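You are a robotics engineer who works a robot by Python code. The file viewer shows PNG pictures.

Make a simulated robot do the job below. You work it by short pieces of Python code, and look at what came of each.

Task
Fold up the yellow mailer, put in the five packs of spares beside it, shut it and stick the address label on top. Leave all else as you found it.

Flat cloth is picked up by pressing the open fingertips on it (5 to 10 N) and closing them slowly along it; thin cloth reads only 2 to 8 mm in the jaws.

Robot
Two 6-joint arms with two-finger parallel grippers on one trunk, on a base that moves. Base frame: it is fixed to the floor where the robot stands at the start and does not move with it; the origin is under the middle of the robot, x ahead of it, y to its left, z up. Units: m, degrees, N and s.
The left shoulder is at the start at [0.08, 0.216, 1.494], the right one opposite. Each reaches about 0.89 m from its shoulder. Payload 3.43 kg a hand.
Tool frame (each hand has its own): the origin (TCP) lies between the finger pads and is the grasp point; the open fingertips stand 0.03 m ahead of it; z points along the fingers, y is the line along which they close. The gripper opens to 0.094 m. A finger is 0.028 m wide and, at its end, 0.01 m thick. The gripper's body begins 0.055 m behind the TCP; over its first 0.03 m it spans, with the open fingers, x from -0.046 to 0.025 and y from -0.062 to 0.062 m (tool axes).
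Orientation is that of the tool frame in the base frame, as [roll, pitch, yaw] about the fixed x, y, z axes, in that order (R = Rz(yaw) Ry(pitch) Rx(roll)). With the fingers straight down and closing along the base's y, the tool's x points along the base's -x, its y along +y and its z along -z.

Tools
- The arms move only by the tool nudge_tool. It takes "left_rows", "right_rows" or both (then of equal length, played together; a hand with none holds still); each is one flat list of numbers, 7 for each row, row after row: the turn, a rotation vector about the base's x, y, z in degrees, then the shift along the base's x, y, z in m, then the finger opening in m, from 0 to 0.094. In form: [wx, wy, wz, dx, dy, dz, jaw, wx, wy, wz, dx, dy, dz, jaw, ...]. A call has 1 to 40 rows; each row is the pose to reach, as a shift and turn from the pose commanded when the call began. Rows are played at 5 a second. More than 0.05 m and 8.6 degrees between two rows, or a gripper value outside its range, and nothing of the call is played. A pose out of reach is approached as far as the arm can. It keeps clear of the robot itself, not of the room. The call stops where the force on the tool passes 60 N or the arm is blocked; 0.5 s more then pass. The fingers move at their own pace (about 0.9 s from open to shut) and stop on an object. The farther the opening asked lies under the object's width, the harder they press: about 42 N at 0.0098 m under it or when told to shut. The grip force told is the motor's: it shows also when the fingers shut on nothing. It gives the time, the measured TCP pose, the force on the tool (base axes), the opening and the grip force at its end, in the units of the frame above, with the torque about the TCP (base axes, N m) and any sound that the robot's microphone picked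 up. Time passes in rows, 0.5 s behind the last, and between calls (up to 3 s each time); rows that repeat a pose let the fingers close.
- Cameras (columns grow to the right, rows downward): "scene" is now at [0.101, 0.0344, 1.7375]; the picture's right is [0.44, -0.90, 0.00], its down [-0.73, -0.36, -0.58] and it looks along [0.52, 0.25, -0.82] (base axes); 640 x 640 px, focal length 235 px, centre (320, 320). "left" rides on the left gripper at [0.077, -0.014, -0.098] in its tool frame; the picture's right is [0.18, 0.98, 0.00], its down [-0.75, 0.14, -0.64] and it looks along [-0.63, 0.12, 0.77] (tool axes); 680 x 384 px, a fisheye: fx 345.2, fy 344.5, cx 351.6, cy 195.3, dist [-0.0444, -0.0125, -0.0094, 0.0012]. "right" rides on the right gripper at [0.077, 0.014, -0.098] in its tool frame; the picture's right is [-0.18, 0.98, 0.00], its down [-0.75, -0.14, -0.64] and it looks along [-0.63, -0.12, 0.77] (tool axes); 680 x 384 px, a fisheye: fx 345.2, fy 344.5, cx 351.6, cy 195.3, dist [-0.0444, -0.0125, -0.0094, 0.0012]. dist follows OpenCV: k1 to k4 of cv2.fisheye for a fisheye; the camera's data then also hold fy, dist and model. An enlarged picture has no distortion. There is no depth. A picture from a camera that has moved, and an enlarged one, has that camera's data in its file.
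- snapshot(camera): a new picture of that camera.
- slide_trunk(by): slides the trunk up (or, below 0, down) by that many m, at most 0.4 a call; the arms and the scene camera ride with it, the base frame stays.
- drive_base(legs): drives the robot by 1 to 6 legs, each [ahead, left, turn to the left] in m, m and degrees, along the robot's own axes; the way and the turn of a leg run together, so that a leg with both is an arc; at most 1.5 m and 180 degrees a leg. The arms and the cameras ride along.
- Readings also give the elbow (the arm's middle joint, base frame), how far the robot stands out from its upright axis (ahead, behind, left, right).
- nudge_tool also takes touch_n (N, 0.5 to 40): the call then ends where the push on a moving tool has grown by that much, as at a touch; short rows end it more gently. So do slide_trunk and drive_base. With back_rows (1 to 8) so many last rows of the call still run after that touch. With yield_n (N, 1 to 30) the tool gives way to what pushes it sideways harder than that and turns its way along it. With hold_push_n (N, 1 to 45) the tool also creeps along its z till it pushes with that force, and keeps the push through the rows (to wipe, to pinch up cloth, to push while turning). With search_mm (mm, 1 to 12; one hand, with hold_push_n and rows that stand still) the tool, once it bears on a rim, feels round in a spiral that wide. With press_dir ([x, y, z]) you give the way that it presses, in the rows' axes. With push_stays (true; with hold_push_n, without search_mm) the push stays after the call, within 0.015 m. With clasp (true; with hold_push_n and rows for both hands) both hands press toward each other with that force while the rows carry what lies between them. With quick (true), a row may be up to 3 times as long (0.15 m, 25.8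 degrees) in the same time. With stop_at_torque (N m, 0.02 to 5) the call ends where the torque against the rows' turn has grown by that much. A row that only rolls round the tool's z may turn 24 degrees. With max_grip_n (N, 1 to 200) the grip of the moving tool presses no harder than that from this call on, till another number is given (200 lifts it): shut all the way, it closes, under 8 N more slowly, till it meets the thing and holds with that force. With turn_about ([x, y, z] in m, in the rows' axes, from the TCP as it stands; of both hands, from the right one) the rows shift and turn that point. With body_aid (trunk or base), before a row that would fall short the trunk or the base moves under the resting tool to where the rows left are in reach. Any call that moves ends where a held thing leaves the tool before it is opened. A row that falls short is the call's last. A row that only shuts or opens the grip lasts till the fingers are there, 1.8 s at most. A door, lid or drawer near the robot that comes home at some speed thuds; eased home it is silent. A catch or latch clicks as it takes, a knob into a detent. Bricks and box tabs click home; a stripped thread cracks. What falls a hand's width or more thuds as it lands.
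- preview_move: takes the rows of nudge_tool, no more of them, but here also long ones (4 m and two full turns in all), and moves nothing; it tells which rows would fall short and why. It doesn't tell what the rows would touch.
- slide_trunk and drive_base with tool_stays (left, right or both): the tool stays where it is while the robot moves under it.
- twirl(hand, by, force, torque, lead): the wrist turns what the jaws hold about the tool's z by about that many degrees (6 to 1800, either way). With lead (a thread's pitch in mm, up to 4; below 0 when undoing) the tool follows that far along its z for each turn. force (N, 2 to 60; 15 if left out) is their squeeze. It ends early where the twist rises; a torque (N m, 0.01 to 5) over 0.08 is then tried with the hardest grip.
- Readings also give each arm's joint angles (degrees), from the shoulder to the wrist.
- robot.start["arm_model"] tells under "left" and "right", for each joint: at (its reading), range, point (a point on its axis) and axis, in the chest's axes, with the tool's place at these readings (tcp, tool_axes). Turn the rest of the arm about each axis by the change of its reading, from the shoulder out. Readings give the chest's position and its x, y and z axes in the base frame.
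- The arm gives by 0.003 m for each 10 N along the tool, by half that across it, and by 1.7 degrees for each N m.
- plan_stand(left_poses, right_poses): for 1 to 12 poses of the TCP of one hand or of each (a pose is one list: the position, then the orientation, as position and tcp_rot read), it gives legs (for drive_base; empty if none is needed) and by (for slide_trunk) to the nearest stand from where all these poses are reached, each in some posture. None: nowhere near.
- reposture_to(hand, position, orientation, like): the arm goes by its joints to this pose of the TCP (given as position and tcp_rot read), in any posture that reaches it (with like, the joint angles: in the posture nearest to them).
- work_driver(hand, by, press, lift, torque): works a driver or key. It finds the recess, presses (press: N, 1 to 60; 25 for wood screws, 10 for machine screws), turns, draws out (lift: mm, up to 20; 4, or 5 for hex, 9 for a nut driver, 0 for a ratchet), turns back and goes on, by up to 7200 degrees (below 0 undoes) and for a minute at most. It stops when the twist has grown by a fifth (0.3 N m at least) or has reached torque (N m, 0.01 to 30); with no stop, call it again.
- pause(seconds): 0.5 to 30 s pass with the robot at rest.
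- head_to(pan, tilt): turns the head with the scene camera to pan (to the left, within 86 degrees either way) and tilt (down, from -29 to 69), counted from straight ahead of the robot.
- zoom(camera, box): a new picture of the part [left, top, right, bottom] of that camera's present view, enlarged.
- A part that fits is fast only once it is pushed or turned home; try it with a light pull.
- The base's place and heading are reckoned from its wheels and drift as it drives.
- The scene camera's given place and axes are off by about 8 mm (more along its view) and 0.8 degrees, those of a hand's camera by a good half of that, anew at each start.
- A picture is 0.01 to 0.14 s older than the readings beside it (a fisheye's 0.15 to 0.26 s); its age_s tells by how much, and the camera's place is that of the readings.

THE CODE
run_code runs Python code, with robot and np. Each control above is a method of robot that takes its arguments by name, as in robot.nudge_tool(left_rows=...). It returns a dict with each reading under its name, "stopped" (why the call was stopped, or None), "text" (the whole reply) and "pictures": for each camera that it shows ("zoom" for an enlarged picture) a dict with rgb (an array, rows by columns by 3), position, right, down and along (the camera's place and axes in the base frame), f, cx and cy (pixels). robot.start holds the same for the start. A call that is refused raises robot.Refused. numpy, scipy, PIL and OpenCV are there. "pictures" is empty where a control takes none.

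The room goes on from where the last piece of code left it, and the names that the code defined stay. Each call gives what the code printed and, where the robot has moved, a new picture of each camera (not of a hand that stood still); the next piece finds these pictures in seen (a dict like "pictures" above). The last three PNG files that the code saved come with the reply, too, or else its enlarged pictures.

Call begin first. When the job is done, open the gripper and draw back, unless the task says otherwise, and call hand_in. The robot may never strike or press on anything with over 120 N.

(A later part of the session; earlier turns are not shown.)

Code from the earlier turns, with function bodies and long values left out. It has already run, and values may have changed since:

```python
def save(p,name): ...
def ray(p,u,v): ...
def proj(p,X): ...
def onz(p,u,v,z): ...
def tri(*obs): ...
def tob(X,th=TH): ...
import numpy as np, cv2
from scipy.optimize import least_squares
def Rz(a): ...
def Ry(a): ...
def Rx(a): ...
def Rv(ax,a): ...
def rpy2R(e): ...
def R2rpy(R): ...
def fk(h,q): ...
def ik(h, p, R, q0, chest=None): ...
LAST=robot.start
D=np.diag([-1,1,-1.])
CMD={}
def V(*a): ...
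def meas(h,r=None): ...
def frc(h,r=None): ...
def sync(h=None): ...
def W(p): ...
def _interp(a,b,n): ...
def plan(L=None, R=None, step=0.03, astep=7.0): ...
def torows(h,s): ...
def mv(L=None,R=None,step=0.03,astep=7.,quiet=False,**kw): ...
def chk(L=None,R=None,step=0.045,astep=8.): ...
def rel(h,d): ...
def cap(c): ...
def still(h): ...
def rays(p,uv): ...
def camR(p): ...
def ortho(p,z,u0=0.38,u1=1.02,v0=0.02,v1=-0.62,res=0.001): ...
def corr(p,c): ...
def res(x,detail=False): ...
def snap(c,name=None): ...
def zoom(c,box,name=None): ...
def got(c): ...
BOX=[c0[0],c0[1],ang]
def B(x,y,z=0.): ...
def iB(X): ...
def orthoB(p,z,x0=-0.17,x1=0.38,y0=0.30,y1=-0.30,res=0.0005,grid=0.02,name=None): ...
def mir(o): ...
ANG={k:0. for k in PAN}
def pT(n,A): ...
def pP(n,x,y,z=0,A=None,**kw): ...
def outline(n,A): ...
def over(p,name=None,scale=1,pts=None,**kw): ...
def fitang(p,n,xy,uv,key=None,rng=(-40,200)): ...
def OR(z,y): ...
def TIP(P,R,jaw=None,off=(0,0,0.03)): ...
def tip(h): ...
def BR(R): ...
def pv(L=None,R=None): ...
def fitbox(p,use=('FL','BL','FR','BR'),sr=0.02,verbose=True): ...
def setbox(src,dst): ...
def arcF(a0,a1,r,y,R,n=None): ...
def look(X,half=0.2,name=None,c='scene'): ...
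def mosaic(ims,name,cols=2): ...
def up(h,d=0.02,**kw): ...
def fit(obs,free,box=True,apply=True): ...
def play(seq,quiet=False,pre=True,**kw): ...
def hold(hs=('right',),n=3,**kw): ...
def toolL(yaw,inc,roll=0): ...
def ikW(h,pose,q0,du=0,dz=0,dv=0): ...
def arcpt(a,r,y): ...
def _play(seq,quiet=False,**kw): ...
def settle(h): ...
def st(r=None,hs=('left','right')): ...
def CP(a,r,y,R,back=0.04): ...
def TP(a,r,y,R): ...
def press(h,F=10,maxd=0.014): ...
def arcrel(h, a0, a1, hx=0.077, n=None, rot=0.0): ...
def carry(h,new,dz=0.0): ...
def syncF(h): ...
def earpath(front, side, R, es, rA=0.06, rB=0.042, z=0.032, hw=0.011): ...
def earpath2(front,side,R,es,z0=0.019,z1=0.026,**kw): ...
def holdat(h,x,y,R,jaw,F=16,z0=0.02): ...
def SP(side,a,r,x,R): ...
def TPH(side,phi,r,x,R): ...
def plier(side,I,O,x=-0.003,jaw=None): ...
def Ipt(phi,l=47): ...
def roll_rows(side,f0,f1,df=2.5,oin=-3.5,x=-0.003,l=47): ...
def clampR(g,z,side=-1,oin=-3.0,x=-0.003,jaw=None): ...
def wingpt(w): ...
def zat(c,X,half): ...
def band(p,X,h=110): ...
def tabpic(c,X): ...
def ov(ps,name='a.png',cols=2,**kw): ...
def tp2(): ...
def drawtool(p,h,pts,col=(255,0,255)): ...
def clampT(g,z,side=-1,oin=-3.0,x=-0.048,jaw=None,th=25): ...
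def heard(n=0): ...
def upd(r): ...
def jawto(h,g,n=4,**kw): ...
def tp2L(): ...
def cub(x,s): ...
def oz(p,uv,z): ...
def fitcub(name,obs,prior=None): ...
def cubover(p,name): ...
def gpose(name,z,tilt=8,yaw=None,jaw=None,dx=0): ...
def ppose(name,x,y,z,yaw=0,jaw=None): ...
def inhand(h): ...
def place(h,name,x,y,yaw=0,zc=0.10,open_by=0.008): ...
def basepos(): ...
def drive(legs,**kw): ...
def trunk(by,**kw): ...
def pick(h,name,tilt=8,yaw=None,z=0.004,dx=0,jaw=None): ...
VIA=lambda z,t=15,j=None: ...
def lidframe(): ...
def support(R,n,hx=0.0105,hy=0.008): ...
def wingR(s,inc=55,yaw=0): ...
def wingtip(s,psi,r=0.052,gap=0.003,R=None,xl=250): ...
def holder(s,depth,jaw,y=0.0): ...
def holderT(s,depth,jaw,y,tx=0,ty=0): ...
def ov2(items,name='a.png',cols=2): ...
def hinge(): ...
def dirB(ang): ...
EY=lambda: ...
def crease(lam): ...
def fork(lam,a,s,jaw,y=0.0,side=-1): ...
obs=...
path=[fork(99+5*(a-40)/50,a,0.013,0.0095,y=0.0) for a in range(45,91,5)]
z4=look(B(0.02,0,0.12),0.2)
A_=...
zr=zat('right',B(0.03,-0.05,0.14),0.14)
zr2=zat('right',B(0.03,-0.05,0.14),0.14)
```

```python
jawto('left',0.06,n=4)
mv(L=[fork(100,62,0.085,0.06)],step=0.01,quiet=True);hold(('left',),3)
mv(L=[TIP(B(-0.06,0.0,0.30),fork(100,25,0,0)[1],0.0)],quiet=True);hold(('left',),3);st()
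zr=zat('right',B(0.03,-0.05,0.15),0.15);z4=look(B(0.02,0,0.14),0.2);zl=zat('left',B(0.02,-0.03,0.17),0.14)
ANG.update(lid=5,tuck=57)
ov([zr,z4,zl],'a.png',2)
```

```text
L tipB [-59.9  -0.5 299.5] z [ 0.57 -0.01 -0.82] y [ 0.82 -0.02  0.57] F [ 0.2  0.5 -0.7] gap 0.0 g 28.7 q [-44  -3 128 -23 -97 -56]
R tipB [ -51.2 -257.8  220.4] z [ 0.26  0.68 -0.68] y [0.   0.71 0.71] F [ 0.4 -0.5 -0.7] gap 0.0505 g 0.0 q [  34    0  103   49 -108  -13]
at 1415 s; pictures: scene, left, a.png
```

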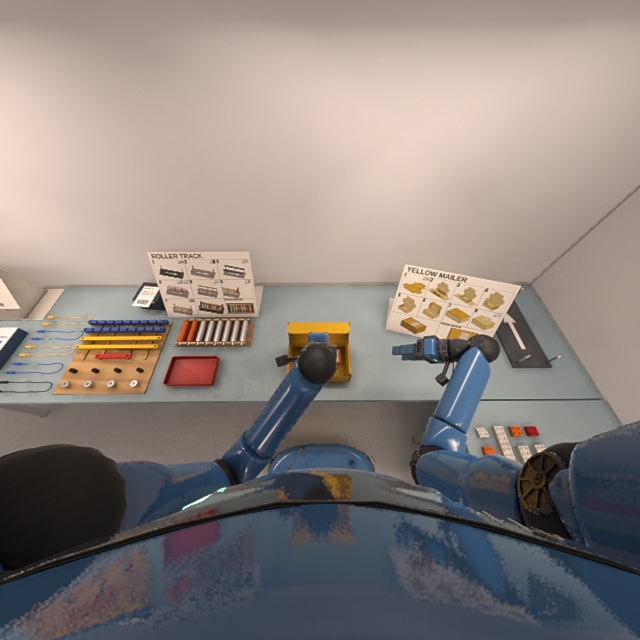

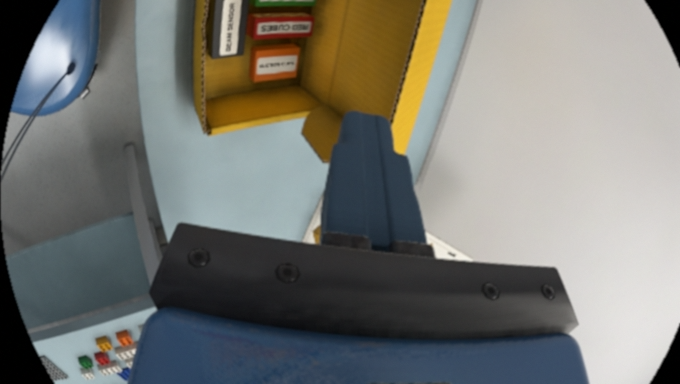

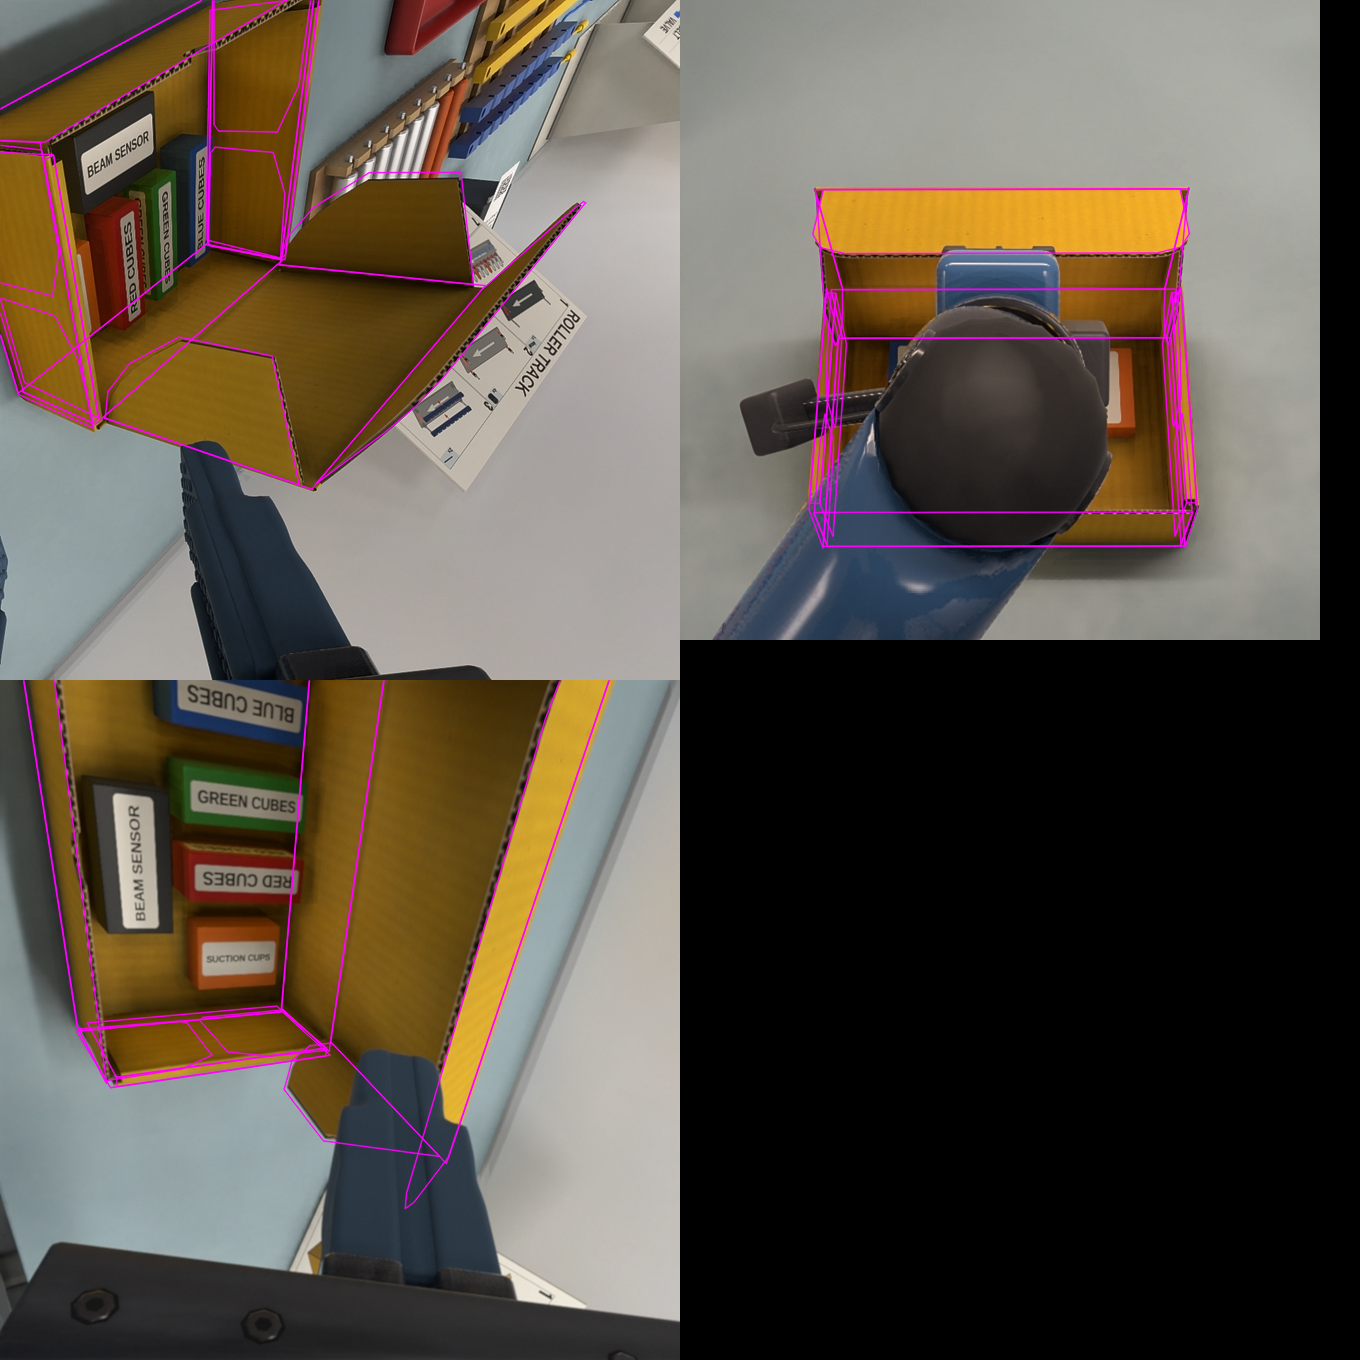

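```python
NW,NR=0.0085,0.004
def Lnose(phi): return NR*np.radians(phi)+(NW-NR)*np.tanh(phi/8)
S0=0.058+Lnose(152+90-295)
def tuckpush(lam,a,thz,back=0.0,ds=0.0,y=0.0):
    phi=lam+a+90-thz;s=S0-Lnose(phi)+ds;d=dirB(lam+a);nin=dirB(lam+a+90)
    c=crease(lam)+s*d-(0.0035+back)*nin+y*EY()
    sup=dirB(thz+90)*(NW-NR)*np.tanh(phi/8)-dirB(thz)*NR+NR*nin
    z=dirB(thz);x=EY();R=np.c_[x,np.cross(z,x),z]
    return TIP(c-sup,R,0.0)
def seg(p0,p1,n): return [tuple(np.array(p0)+(np.array(p1)-np.array(p0))*k/n) for k in range(1,n+1)]
P1=seg((95,57,295),(120,66,299),6);P2=seg((120,66,299),(146,70,305),6)
chk(L=[tuckpush(95,57,295,back=0.025),tuckpush(95,57,295)]+[tuckpush(*q) for q in P1+P2])
mv(L=[tuckpush(95,57,295,back=0.025),tuckpush(95,57,295,back=0.003)],step=0.012,astep=3,quiet=True);hold(('left',),2)
mv(L=[tuckpush(95,57,295)]+[tuckpush(*q) for q in P1],step=0.005,quiet=True);hold(('left',),2);st(hs=('left',))
zr=zat('right',B(0.0,-0.05,0.13),0.15);z4=look(B(0.0,0,0.12),0.2)
ov([zr,z4],'a.png',2,lid=30,tuck=66)
```

```text
left 16 bad [] qend [-48. -12. 106. -27. -70. -39.] min [-48. -12. 106. -27. -99. -64.] max [-31.  13. 122. -13. -70. -39.] maxstep 7.0
L tipB [-49.5   1.1 207.1] z [ 0.48 -0.   -0.88] y [ 0.88 -0.01  0.48] F [0.4 0.6 1. ] gap 0.0 g 28.7 q [-40  -4 113 -18 -87 -53]
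at 1423 s; pictures: scene, left, a.png
```

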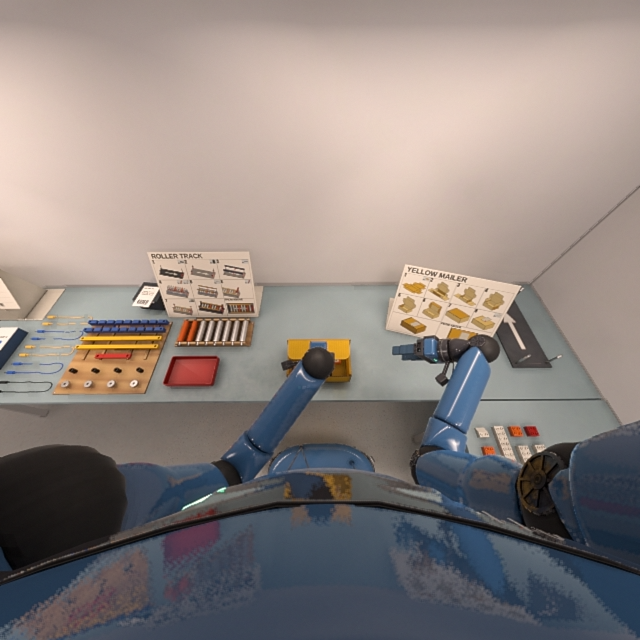

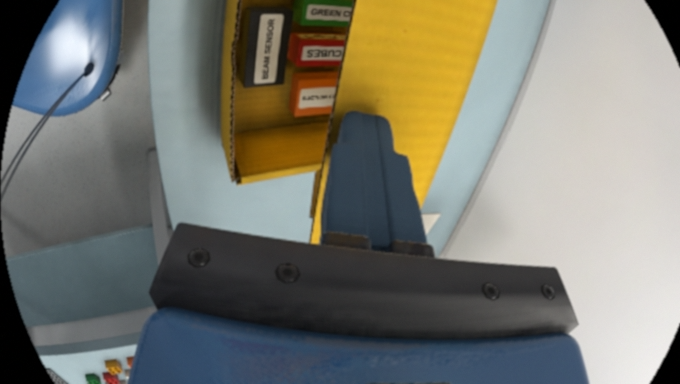

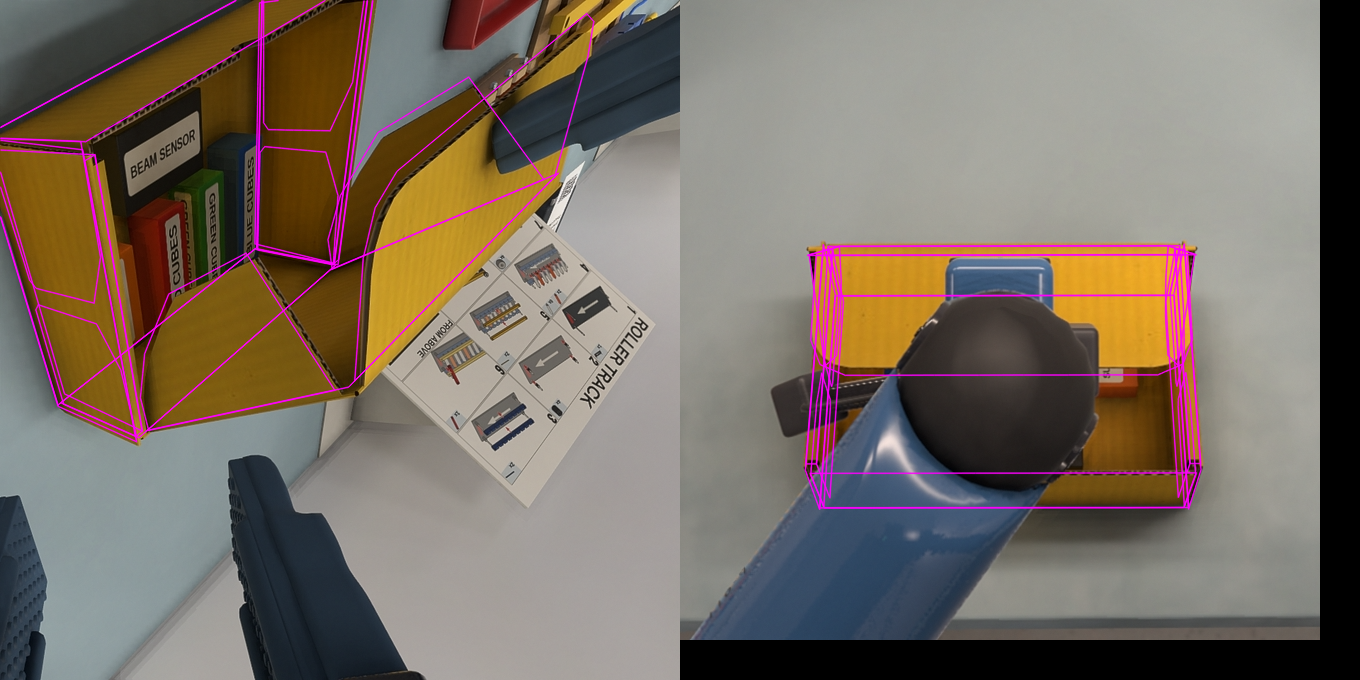

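```python
mv(L=[tuckpush(*q) for q in P2],step=0.005,quiet=True);hold(('left',),2);st(hs=('left',))
zr=zat('right',B(-0.01,-0.06,0.11),0.14);z4=look(B(0.0,0,0.10),0.2);zl=zat('left',B(-0.08,-0.02,0.11),0.09)
ov([zr,z4,zl],'a.png',2,lid=56,tuck=70)
def backstop(z,gap=0.0,y=0.0): return TIP(B(0.077+0.0035+0.0085+gap,y,z),BR(Rz(90)@D),0.0)
wA=[TIP(B(0.06,-0.20,0.17),BR(Rx(20)@Ry(-8)@Rz(45)@D),0.0),backstop(0.13,0.012,-0.1),backstop(0.12,0.012),backstop(0.06,0.012),backstop(0.06)]
chk(R=wA)
P3=seg((146,70,305),(147.5,103,312),8);P4=seg((147.5,103,312),(157,103,312),4)
chk(L=[tuckpush(*q) for q in P3+P4]);pv(L=[tuckpush(*q) for q in P3+P4])
```

```text
L tipB [-90.3   0.8 135.8] z [ 0.57 -0.   -0.82] y [ 0.82 -0.01  0.57] F [-0.5 -0.3  1.5] gap 0.0 g 28.9 q [-48 -12 106 -27 -71 -38]
right 20 bad [(18, 0.007)] qend [-24.  48.  11.   0. -59. -66.] min [ -24.    2.   11.   -0. -107.  -76.] max [ 29.  48. 101.  45. -59. -18.] maxstep 18.0
left 12 bad [] qend [-49. -12.  94. -37. -58. -28.] min [-49. -12.  94. -37. -69. -38.] max [-48. -12. 105. -28. -58. -28.] maxstep 1.0
every row is in reach
at 1428 s; pictures: scene, left, a.png
```

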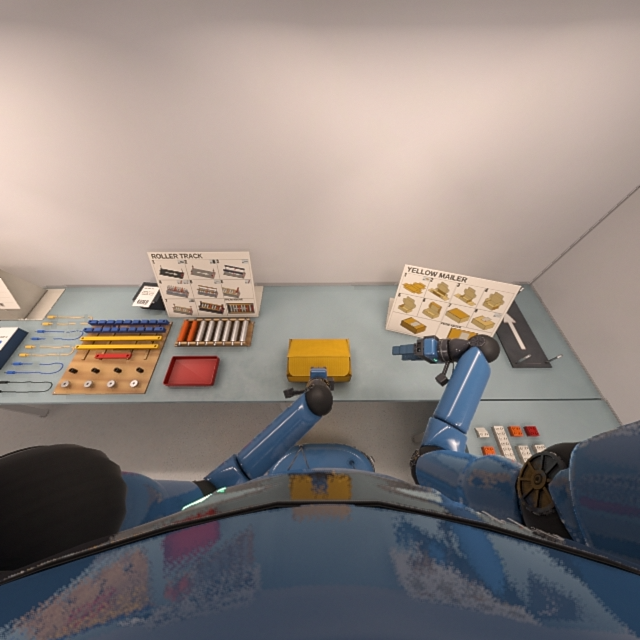

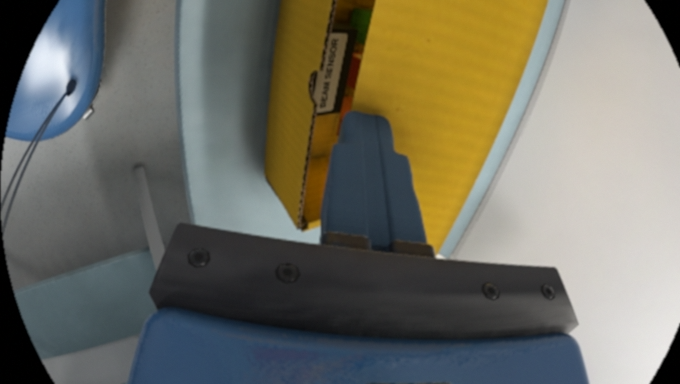

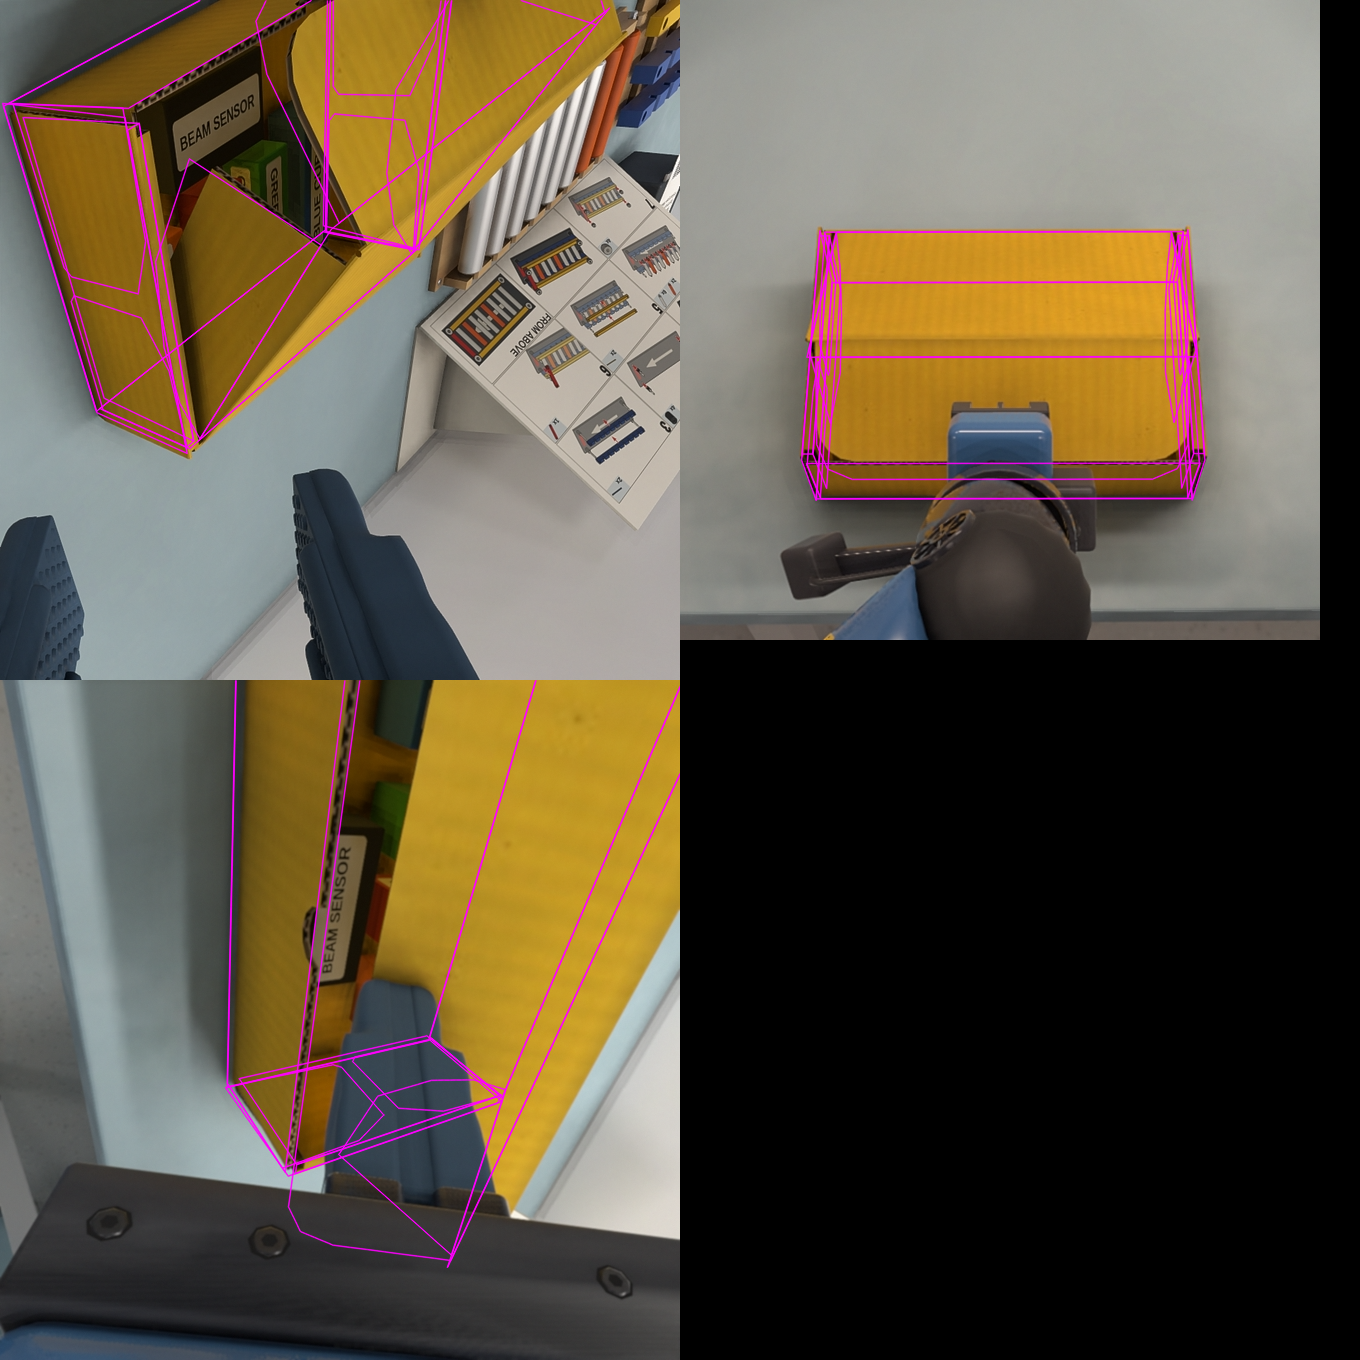

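```python
def fit2(pts,lines,free,box=True,w=(20,20,0.05)):
    b0=list(BOX)
    def f(x):
        if box: BOX[:]=x[:3]
        A=dict(ANG);A.update(zip(free,x[3:]));r=[]
        for p,n,xy,uv in pts: r+=list(proj(p,pP(n,*xy,A=A))[0]-uv)
        for p,n,xa,xb,uv in lines:
            a=proj(p,pP(n,*xa,A=A))[0];b=proj(p,pP(n,*xb,A=A))[0];t=(b-a)/np.linalg.norm(b-a);e=np.array(uv)-a;r.append(t[0]*e[1]-t[1]*e[0])
        return np.r_[r,(x[:3]-b0)*np.array(w)]
    s=least_squares(f,np.r_[b0,[ANG[k] for k in free]],x_scale=np.r_[0.001,0.001,0.5,np.ones(len(free))])
    r=f(s.x)[:-3];ANG.update(zip(free,s.x[3:].tolist()));print('BOX',np.round(BOX,4),dict(zip(free,s.x[3:].round(1).tolist())),'res',r.round(0))
def where():
    lam=ANG['Bk']+ANG['lid'];d=dirB(lam+ANG['tuck']);n=dirB(lam+ANG['tuck']+90);e=tip('left')-crease(lam)
    print('lam',round(lam,1),'a',round(ANG['tuck'],1),'finger s',round(e@d*1000,1),'off',round(-e@n*1000,1),'flap tip',(iB(pP('tuck',372,0))*1000).round(1),'front top',(iB(pP('F',-152,0))*1000).round(1))
ANG.update(lid=52,tuck=70)
fit2([(z4,'lid',(302,-110),(518,339)),(z4,'lid',(302,110),(127,339)),(zr,'lid',(302,-110),(358,254)),(zr,'wR',(272,-176),(213,167))],
 [(zl,'tuck',(372,60),(372,-20),(432,0)),(zl,'tuck',(372,60),(372,-20),(375,280)),(z4,'tuck',(372,80),(372,-80),(200,460)),(z4,'tuck',(372,80),(372,-80),(450,460))],['lid','tuck'],box=False)
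where();ov([zr,z4,zl],'a.png',2)
```

```text
BOX [ 0.6404 -0.2927 -0.6854] {'lid': 50.9, 'tuck': 68.8} res [-0. -4. -2. -3. -2.  4. -0. -0. -1. -0. -2. -2.]
lam 140.9 a 68.8 finger s 61.8 off -5.9 flap tip [-100.3   -0.   136.9] front top [-79.8  -0.   76.9]
at 1428 s; pictures: a.png
```

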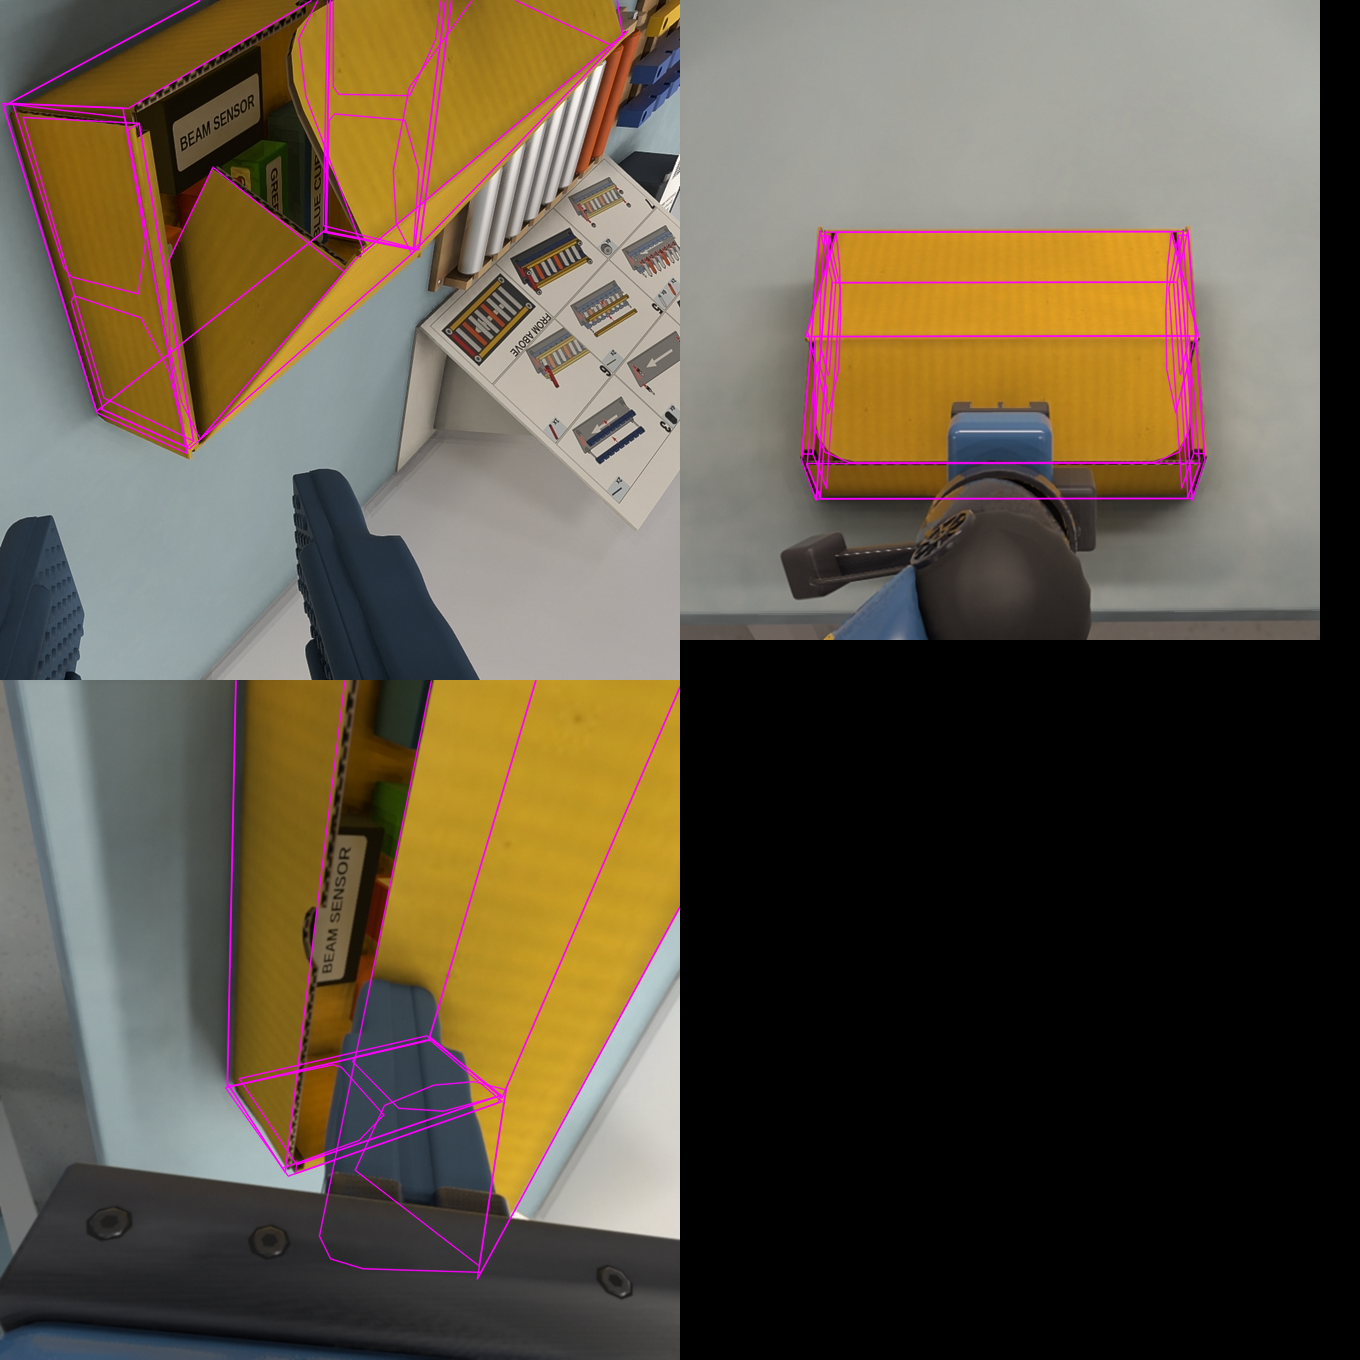

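```python
upd(robot.pause(seconds=1.5));print(Rz(-25.5)@np.array(LAST['left_mean force']),Rz(-25.5)@np.array(LAST['right_mean force']))
ANG['tuck']=77;where()
def backstop(z,gap=0.0,y=0.0,tilt=0): return TIP(B(0.077+0.0035+0.015+gap,y,z),BR(Ry(-tilt)@Rz(90)@D),0.0)
def sh(w,d): return [(p+V(*d),R,j) for p,R,j in w]
for dz in (0.09,0.12):
    c0={h:CMD[h] for h in CMD}
    for h in CMD: CMD[h]=(c0[h][0]+V(0,0,dz),c0[h][1])
    wA=[TIP(B(0.06,-0.20,0.15),BR(Rx(20)@Ry(-12)@Rz(45)@D),0.0),backstop(0.11,0.012,-0.1),backstop(0.10,0.012),backstop(0.06,0.012),backstop(0.006)]
    try:
        chk(R=sh(wA,(0,0,dz)));w=sh([tuckpush(*q) for q in P3+P4],(0,0,dz));chk(L=w)
    finally:
        for h in c0: CMD[h]=c0[h]
```

```text
[-0.2286  0.2641  1.45  ] [ 0.1479 -0.0151 -0.08  ]
lam 140.9 a 77 finger s 62.0 off 3.1 flap tip [-94.7  -0.  128.5] front top [-79.8  -0.   76.9]
right 20 bad [(0, 0.007)] qend [-24.  38.  37.   0. -76. -66.] min [ -24.    4.   37.    0. -115.  -76.] max [ 29.  38. 114.  49. -76.  -6.] maxstep 9.0
left 12 bad [] qend [-49. -13. 112. -32. -71. -38.] min [-49. -13. 112. -32. -84. -45.] max [-48. -11. 120. -26. -71. -38.] maxstep 1.0
right 20 bad [(0, 0.019), (1, 0.014), (2, 0.009), (3, 0.002)] qend [-24.  36.  48.   0. -84. -66.] min [ -24.    5.   48.    0. -115.  -76.] max [ 30.  37. 118.  51. -84.  -3.] maxstep 7.0
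left 12 bad [] qend [-49. -13. 117. -31. -76. -41.] min [-49. -13. 117. -31. -89. -48.] max [-48. -10. 125. -26. -76. -41.] maxstep 1.0
at 1429 s; pictures: scene
```

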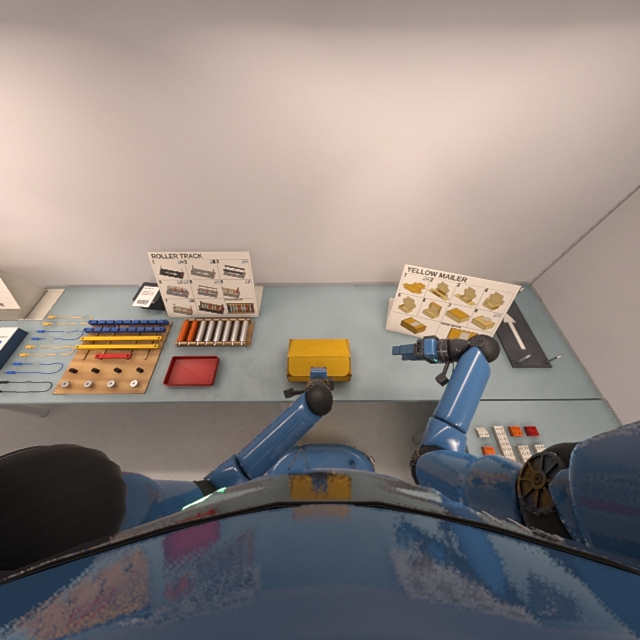

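```python
def mf(h): return (Rz(-25.5)@np.array(LAST[h+'_mean force'])).round(2)
for t in (5,10,15,15):
    upd(robot.pause(seconds=t));print(t,mf('left'),mf('right'))
zr=zat('right',B(-0.01,-0.06,0.11),0.14);zl=zat('left',B(-0.08,-0.02,0.11),0.09)
ov([zr,zl],'a.png',2)
```

```text
5 [-0.57  0.08  1.29] [-0.09 -0.03 -0.08]
10 [-0.82  0.19  1.17] [-0.   -0.01  0.03]
15 [-0.74  0.09  1.17] [ 0.04 -0.01 -0.06]
15 [-0.84  0.03  1.15] [0.02 0.04 0.  ]
at 1474 s; pictures: scene, a.png
```

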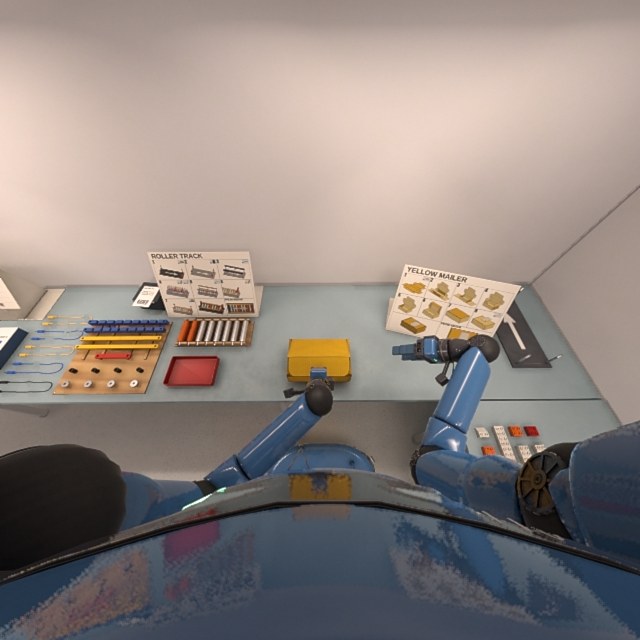

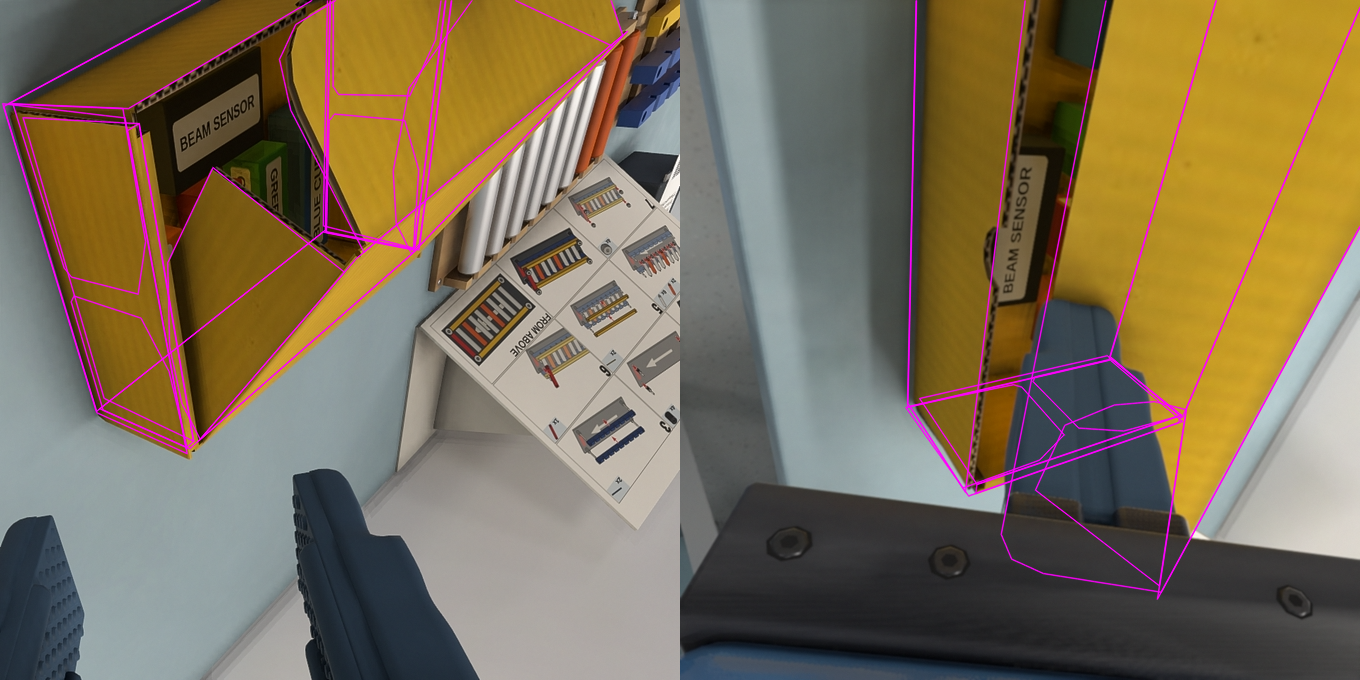

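```python
mv(R=[TIP(B(0.06,-0.20,0.15),BR(Rx(20)@Ry(-12)@Rz(45)@D),0.0),backstop(0.11,0.014,-0.12,tilt=3)],quiet=True)
cL=CMD['left']
trunk(-0.09,tool_stays='both');st()
mv(L=(cL[0],cL[1]),quiet=True)
mv(R=[backstop(0.10,0.014,0,tilt=2),backstop(0.045,0.010)],step=0.012,quiet=True);hold(('left','right'),2);st()
zr=zat('right',B(0.06,0.0,0.08),0.08);z4=look(B(0.0,0,0.10),0.2);zl=zat('left',B(-0.08,-0.02,0.11),0.09)
ov([zr,z4,zl],'a.png',2)
```

```text
None
chest [0.2614, -0.2041, 1.4156]
L tipB [-91.    0.8 135.9] z [ 0.58 -0.   -0.82] y [ 0.82 -0.01  0.58] F [-1.2 -0.2  1.1] gap 0.0 g 28.8 q [-48 -11 121 -25 -85 -46]
R tipB [ 109.8 -118.6  109.1] z [ 0.05 -0.   -1.  ] y [-1.    0.01 -0.05] F [ 0.9 -0.1  0.5] gap 0.0 g 30.3 q [ -12   28   75   -1 -100  -78]
L tipB [-90.6  -0.3 132.7] z [ 0.58 -0.   -0.82] y [ 0.82 -0.01  0.58] F [-1.   0.4  2.7] gap 0.0 g 28.6 q [-48 -11 121 -25 -85 -46]
R tipB [103.2  -2.   44.3] z [ 0. -0. -1.] y [-1.    0.02 -0.  ] F [0.4 0.6 0.8] gap 0.0 g 30.1 q [-23  37  46   0 -84 -66]
at 1485 s; pictures: scene, right, a.png
```

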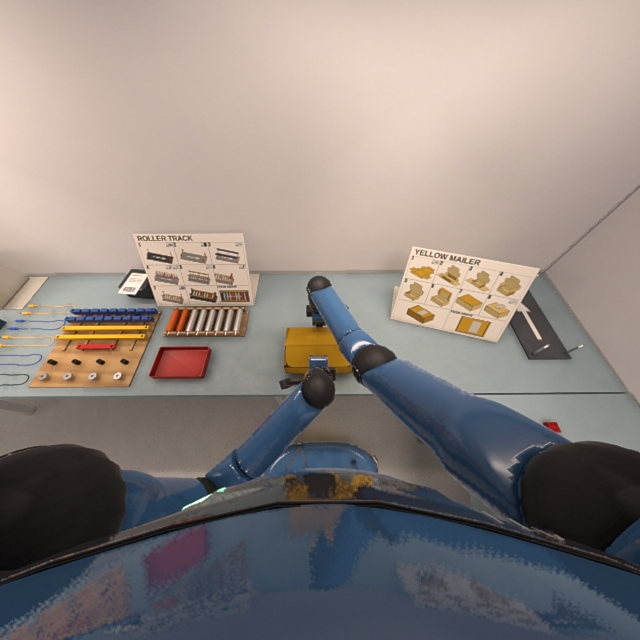

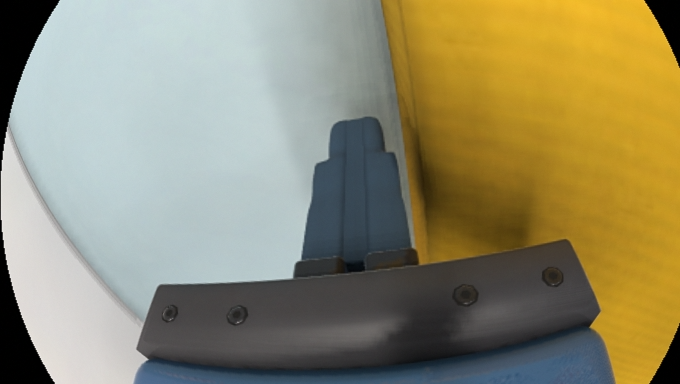

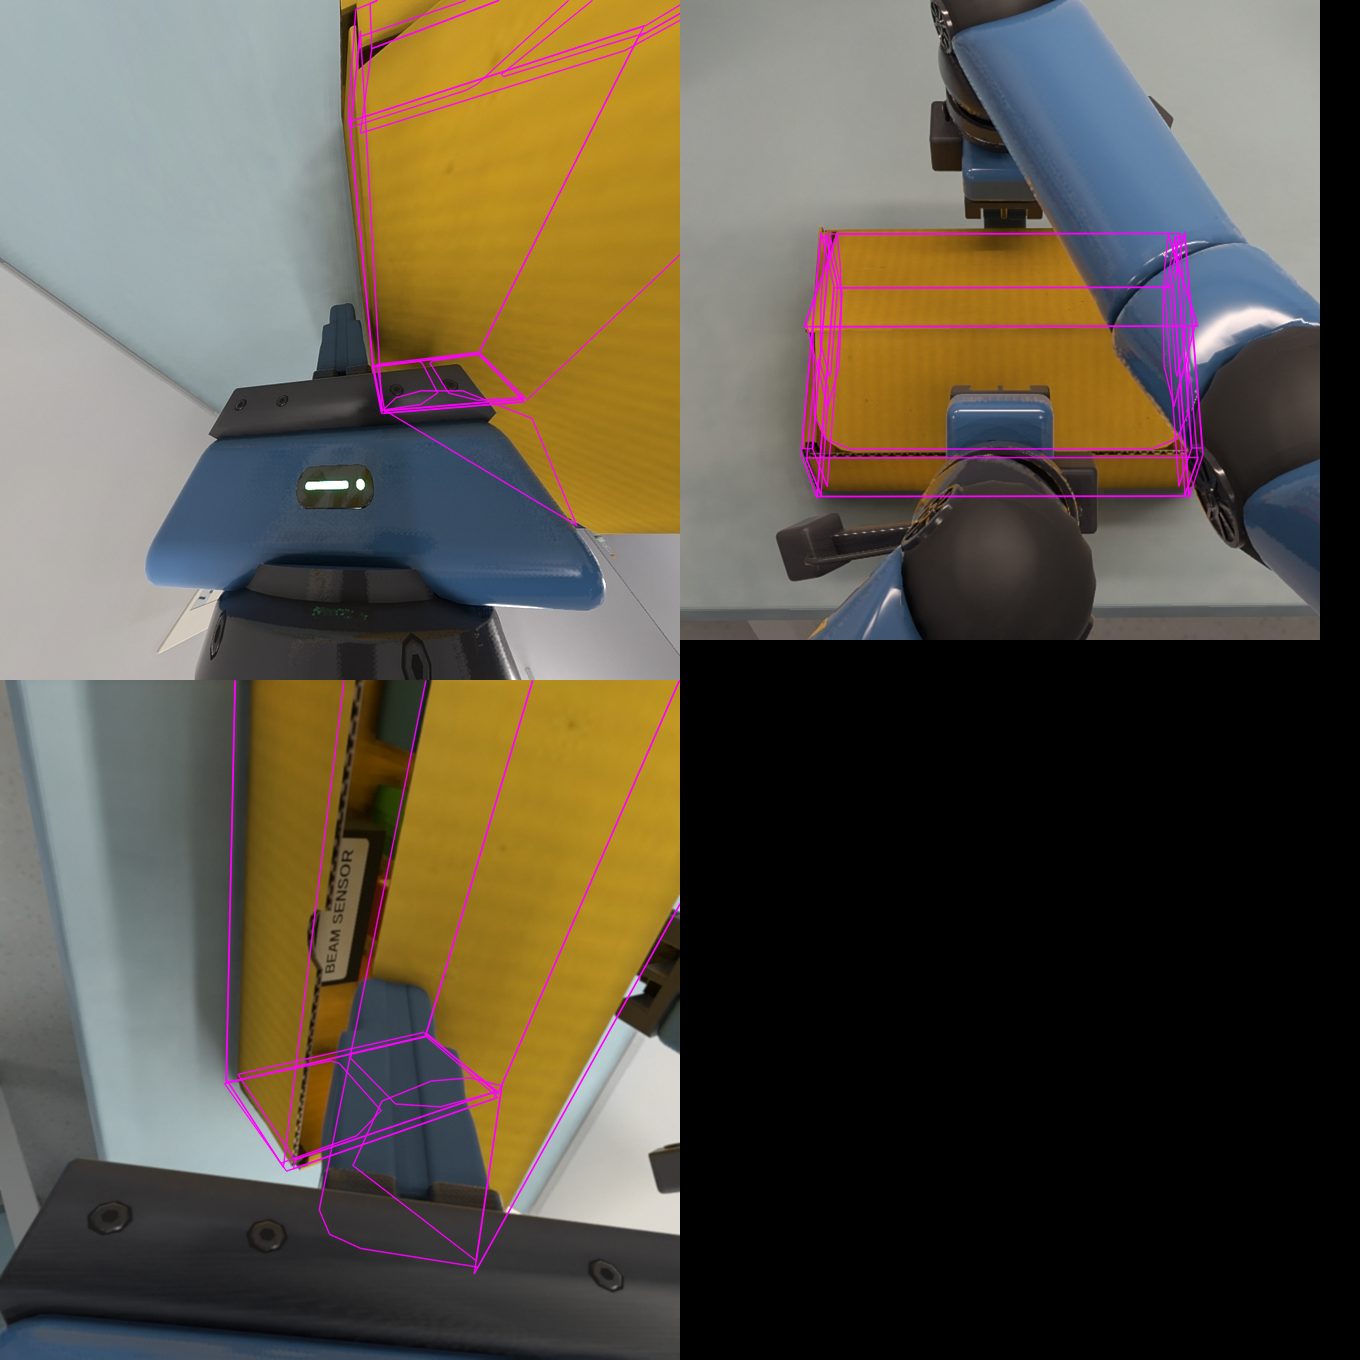

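```python
b=B(0.003,0,0);BOX[0],BOX[1]=b[0],b[1]
mv(R=backstop(0.035,0.0005),step=0.003,quiet=True);hold(('right',),2);st(hs=('right',))
for z_ in (0.027,0.023,0.020,0.017):
    mv(R=backstop(z_,0.0005),step=0.0015,quiet=True);hold(('left','right'),4);print(z_,(iB(tip('right'))*1000).round(1),mf('right'),mf('left'))
zr=zat('right',B(0.03,0.0,0.08),0.05);z4=look(B(0.0,0,0.10),0.2);zl=zat('left',B(-0.08,-0.02,0.11),0.09)
ov([zr,z4,zl],'a.png',2,lid=56)
```

```text
R tipB [96.4 -1.3 34. ] z [ 0. -0. -1.] y [-1.    0.02 -0.  ] F [-0.5  0.5  0.3] gap 0.0 g 31.2 q [-23  37  46   0 -82 -66]
0.027 [95.6 -0.8 27.3] [ 0.08  0.26 -0.05] [-0.79  0.41  1.18]
0.023 [95.7 -1.2 24.5] [-0.05  0.15 -0.02] [-1.13  0.06  1.49]
0.02 [94.4 -1.1 20.8] [-0.02 -0.17  0.16] [-0.88  0.27  1.32]
0.017 [95.3 -0.9 18.1] [0.1  0.12 0.28] [-1.    0.04  1.13]
at 1493 s; pictures: scene, right, a.png
```

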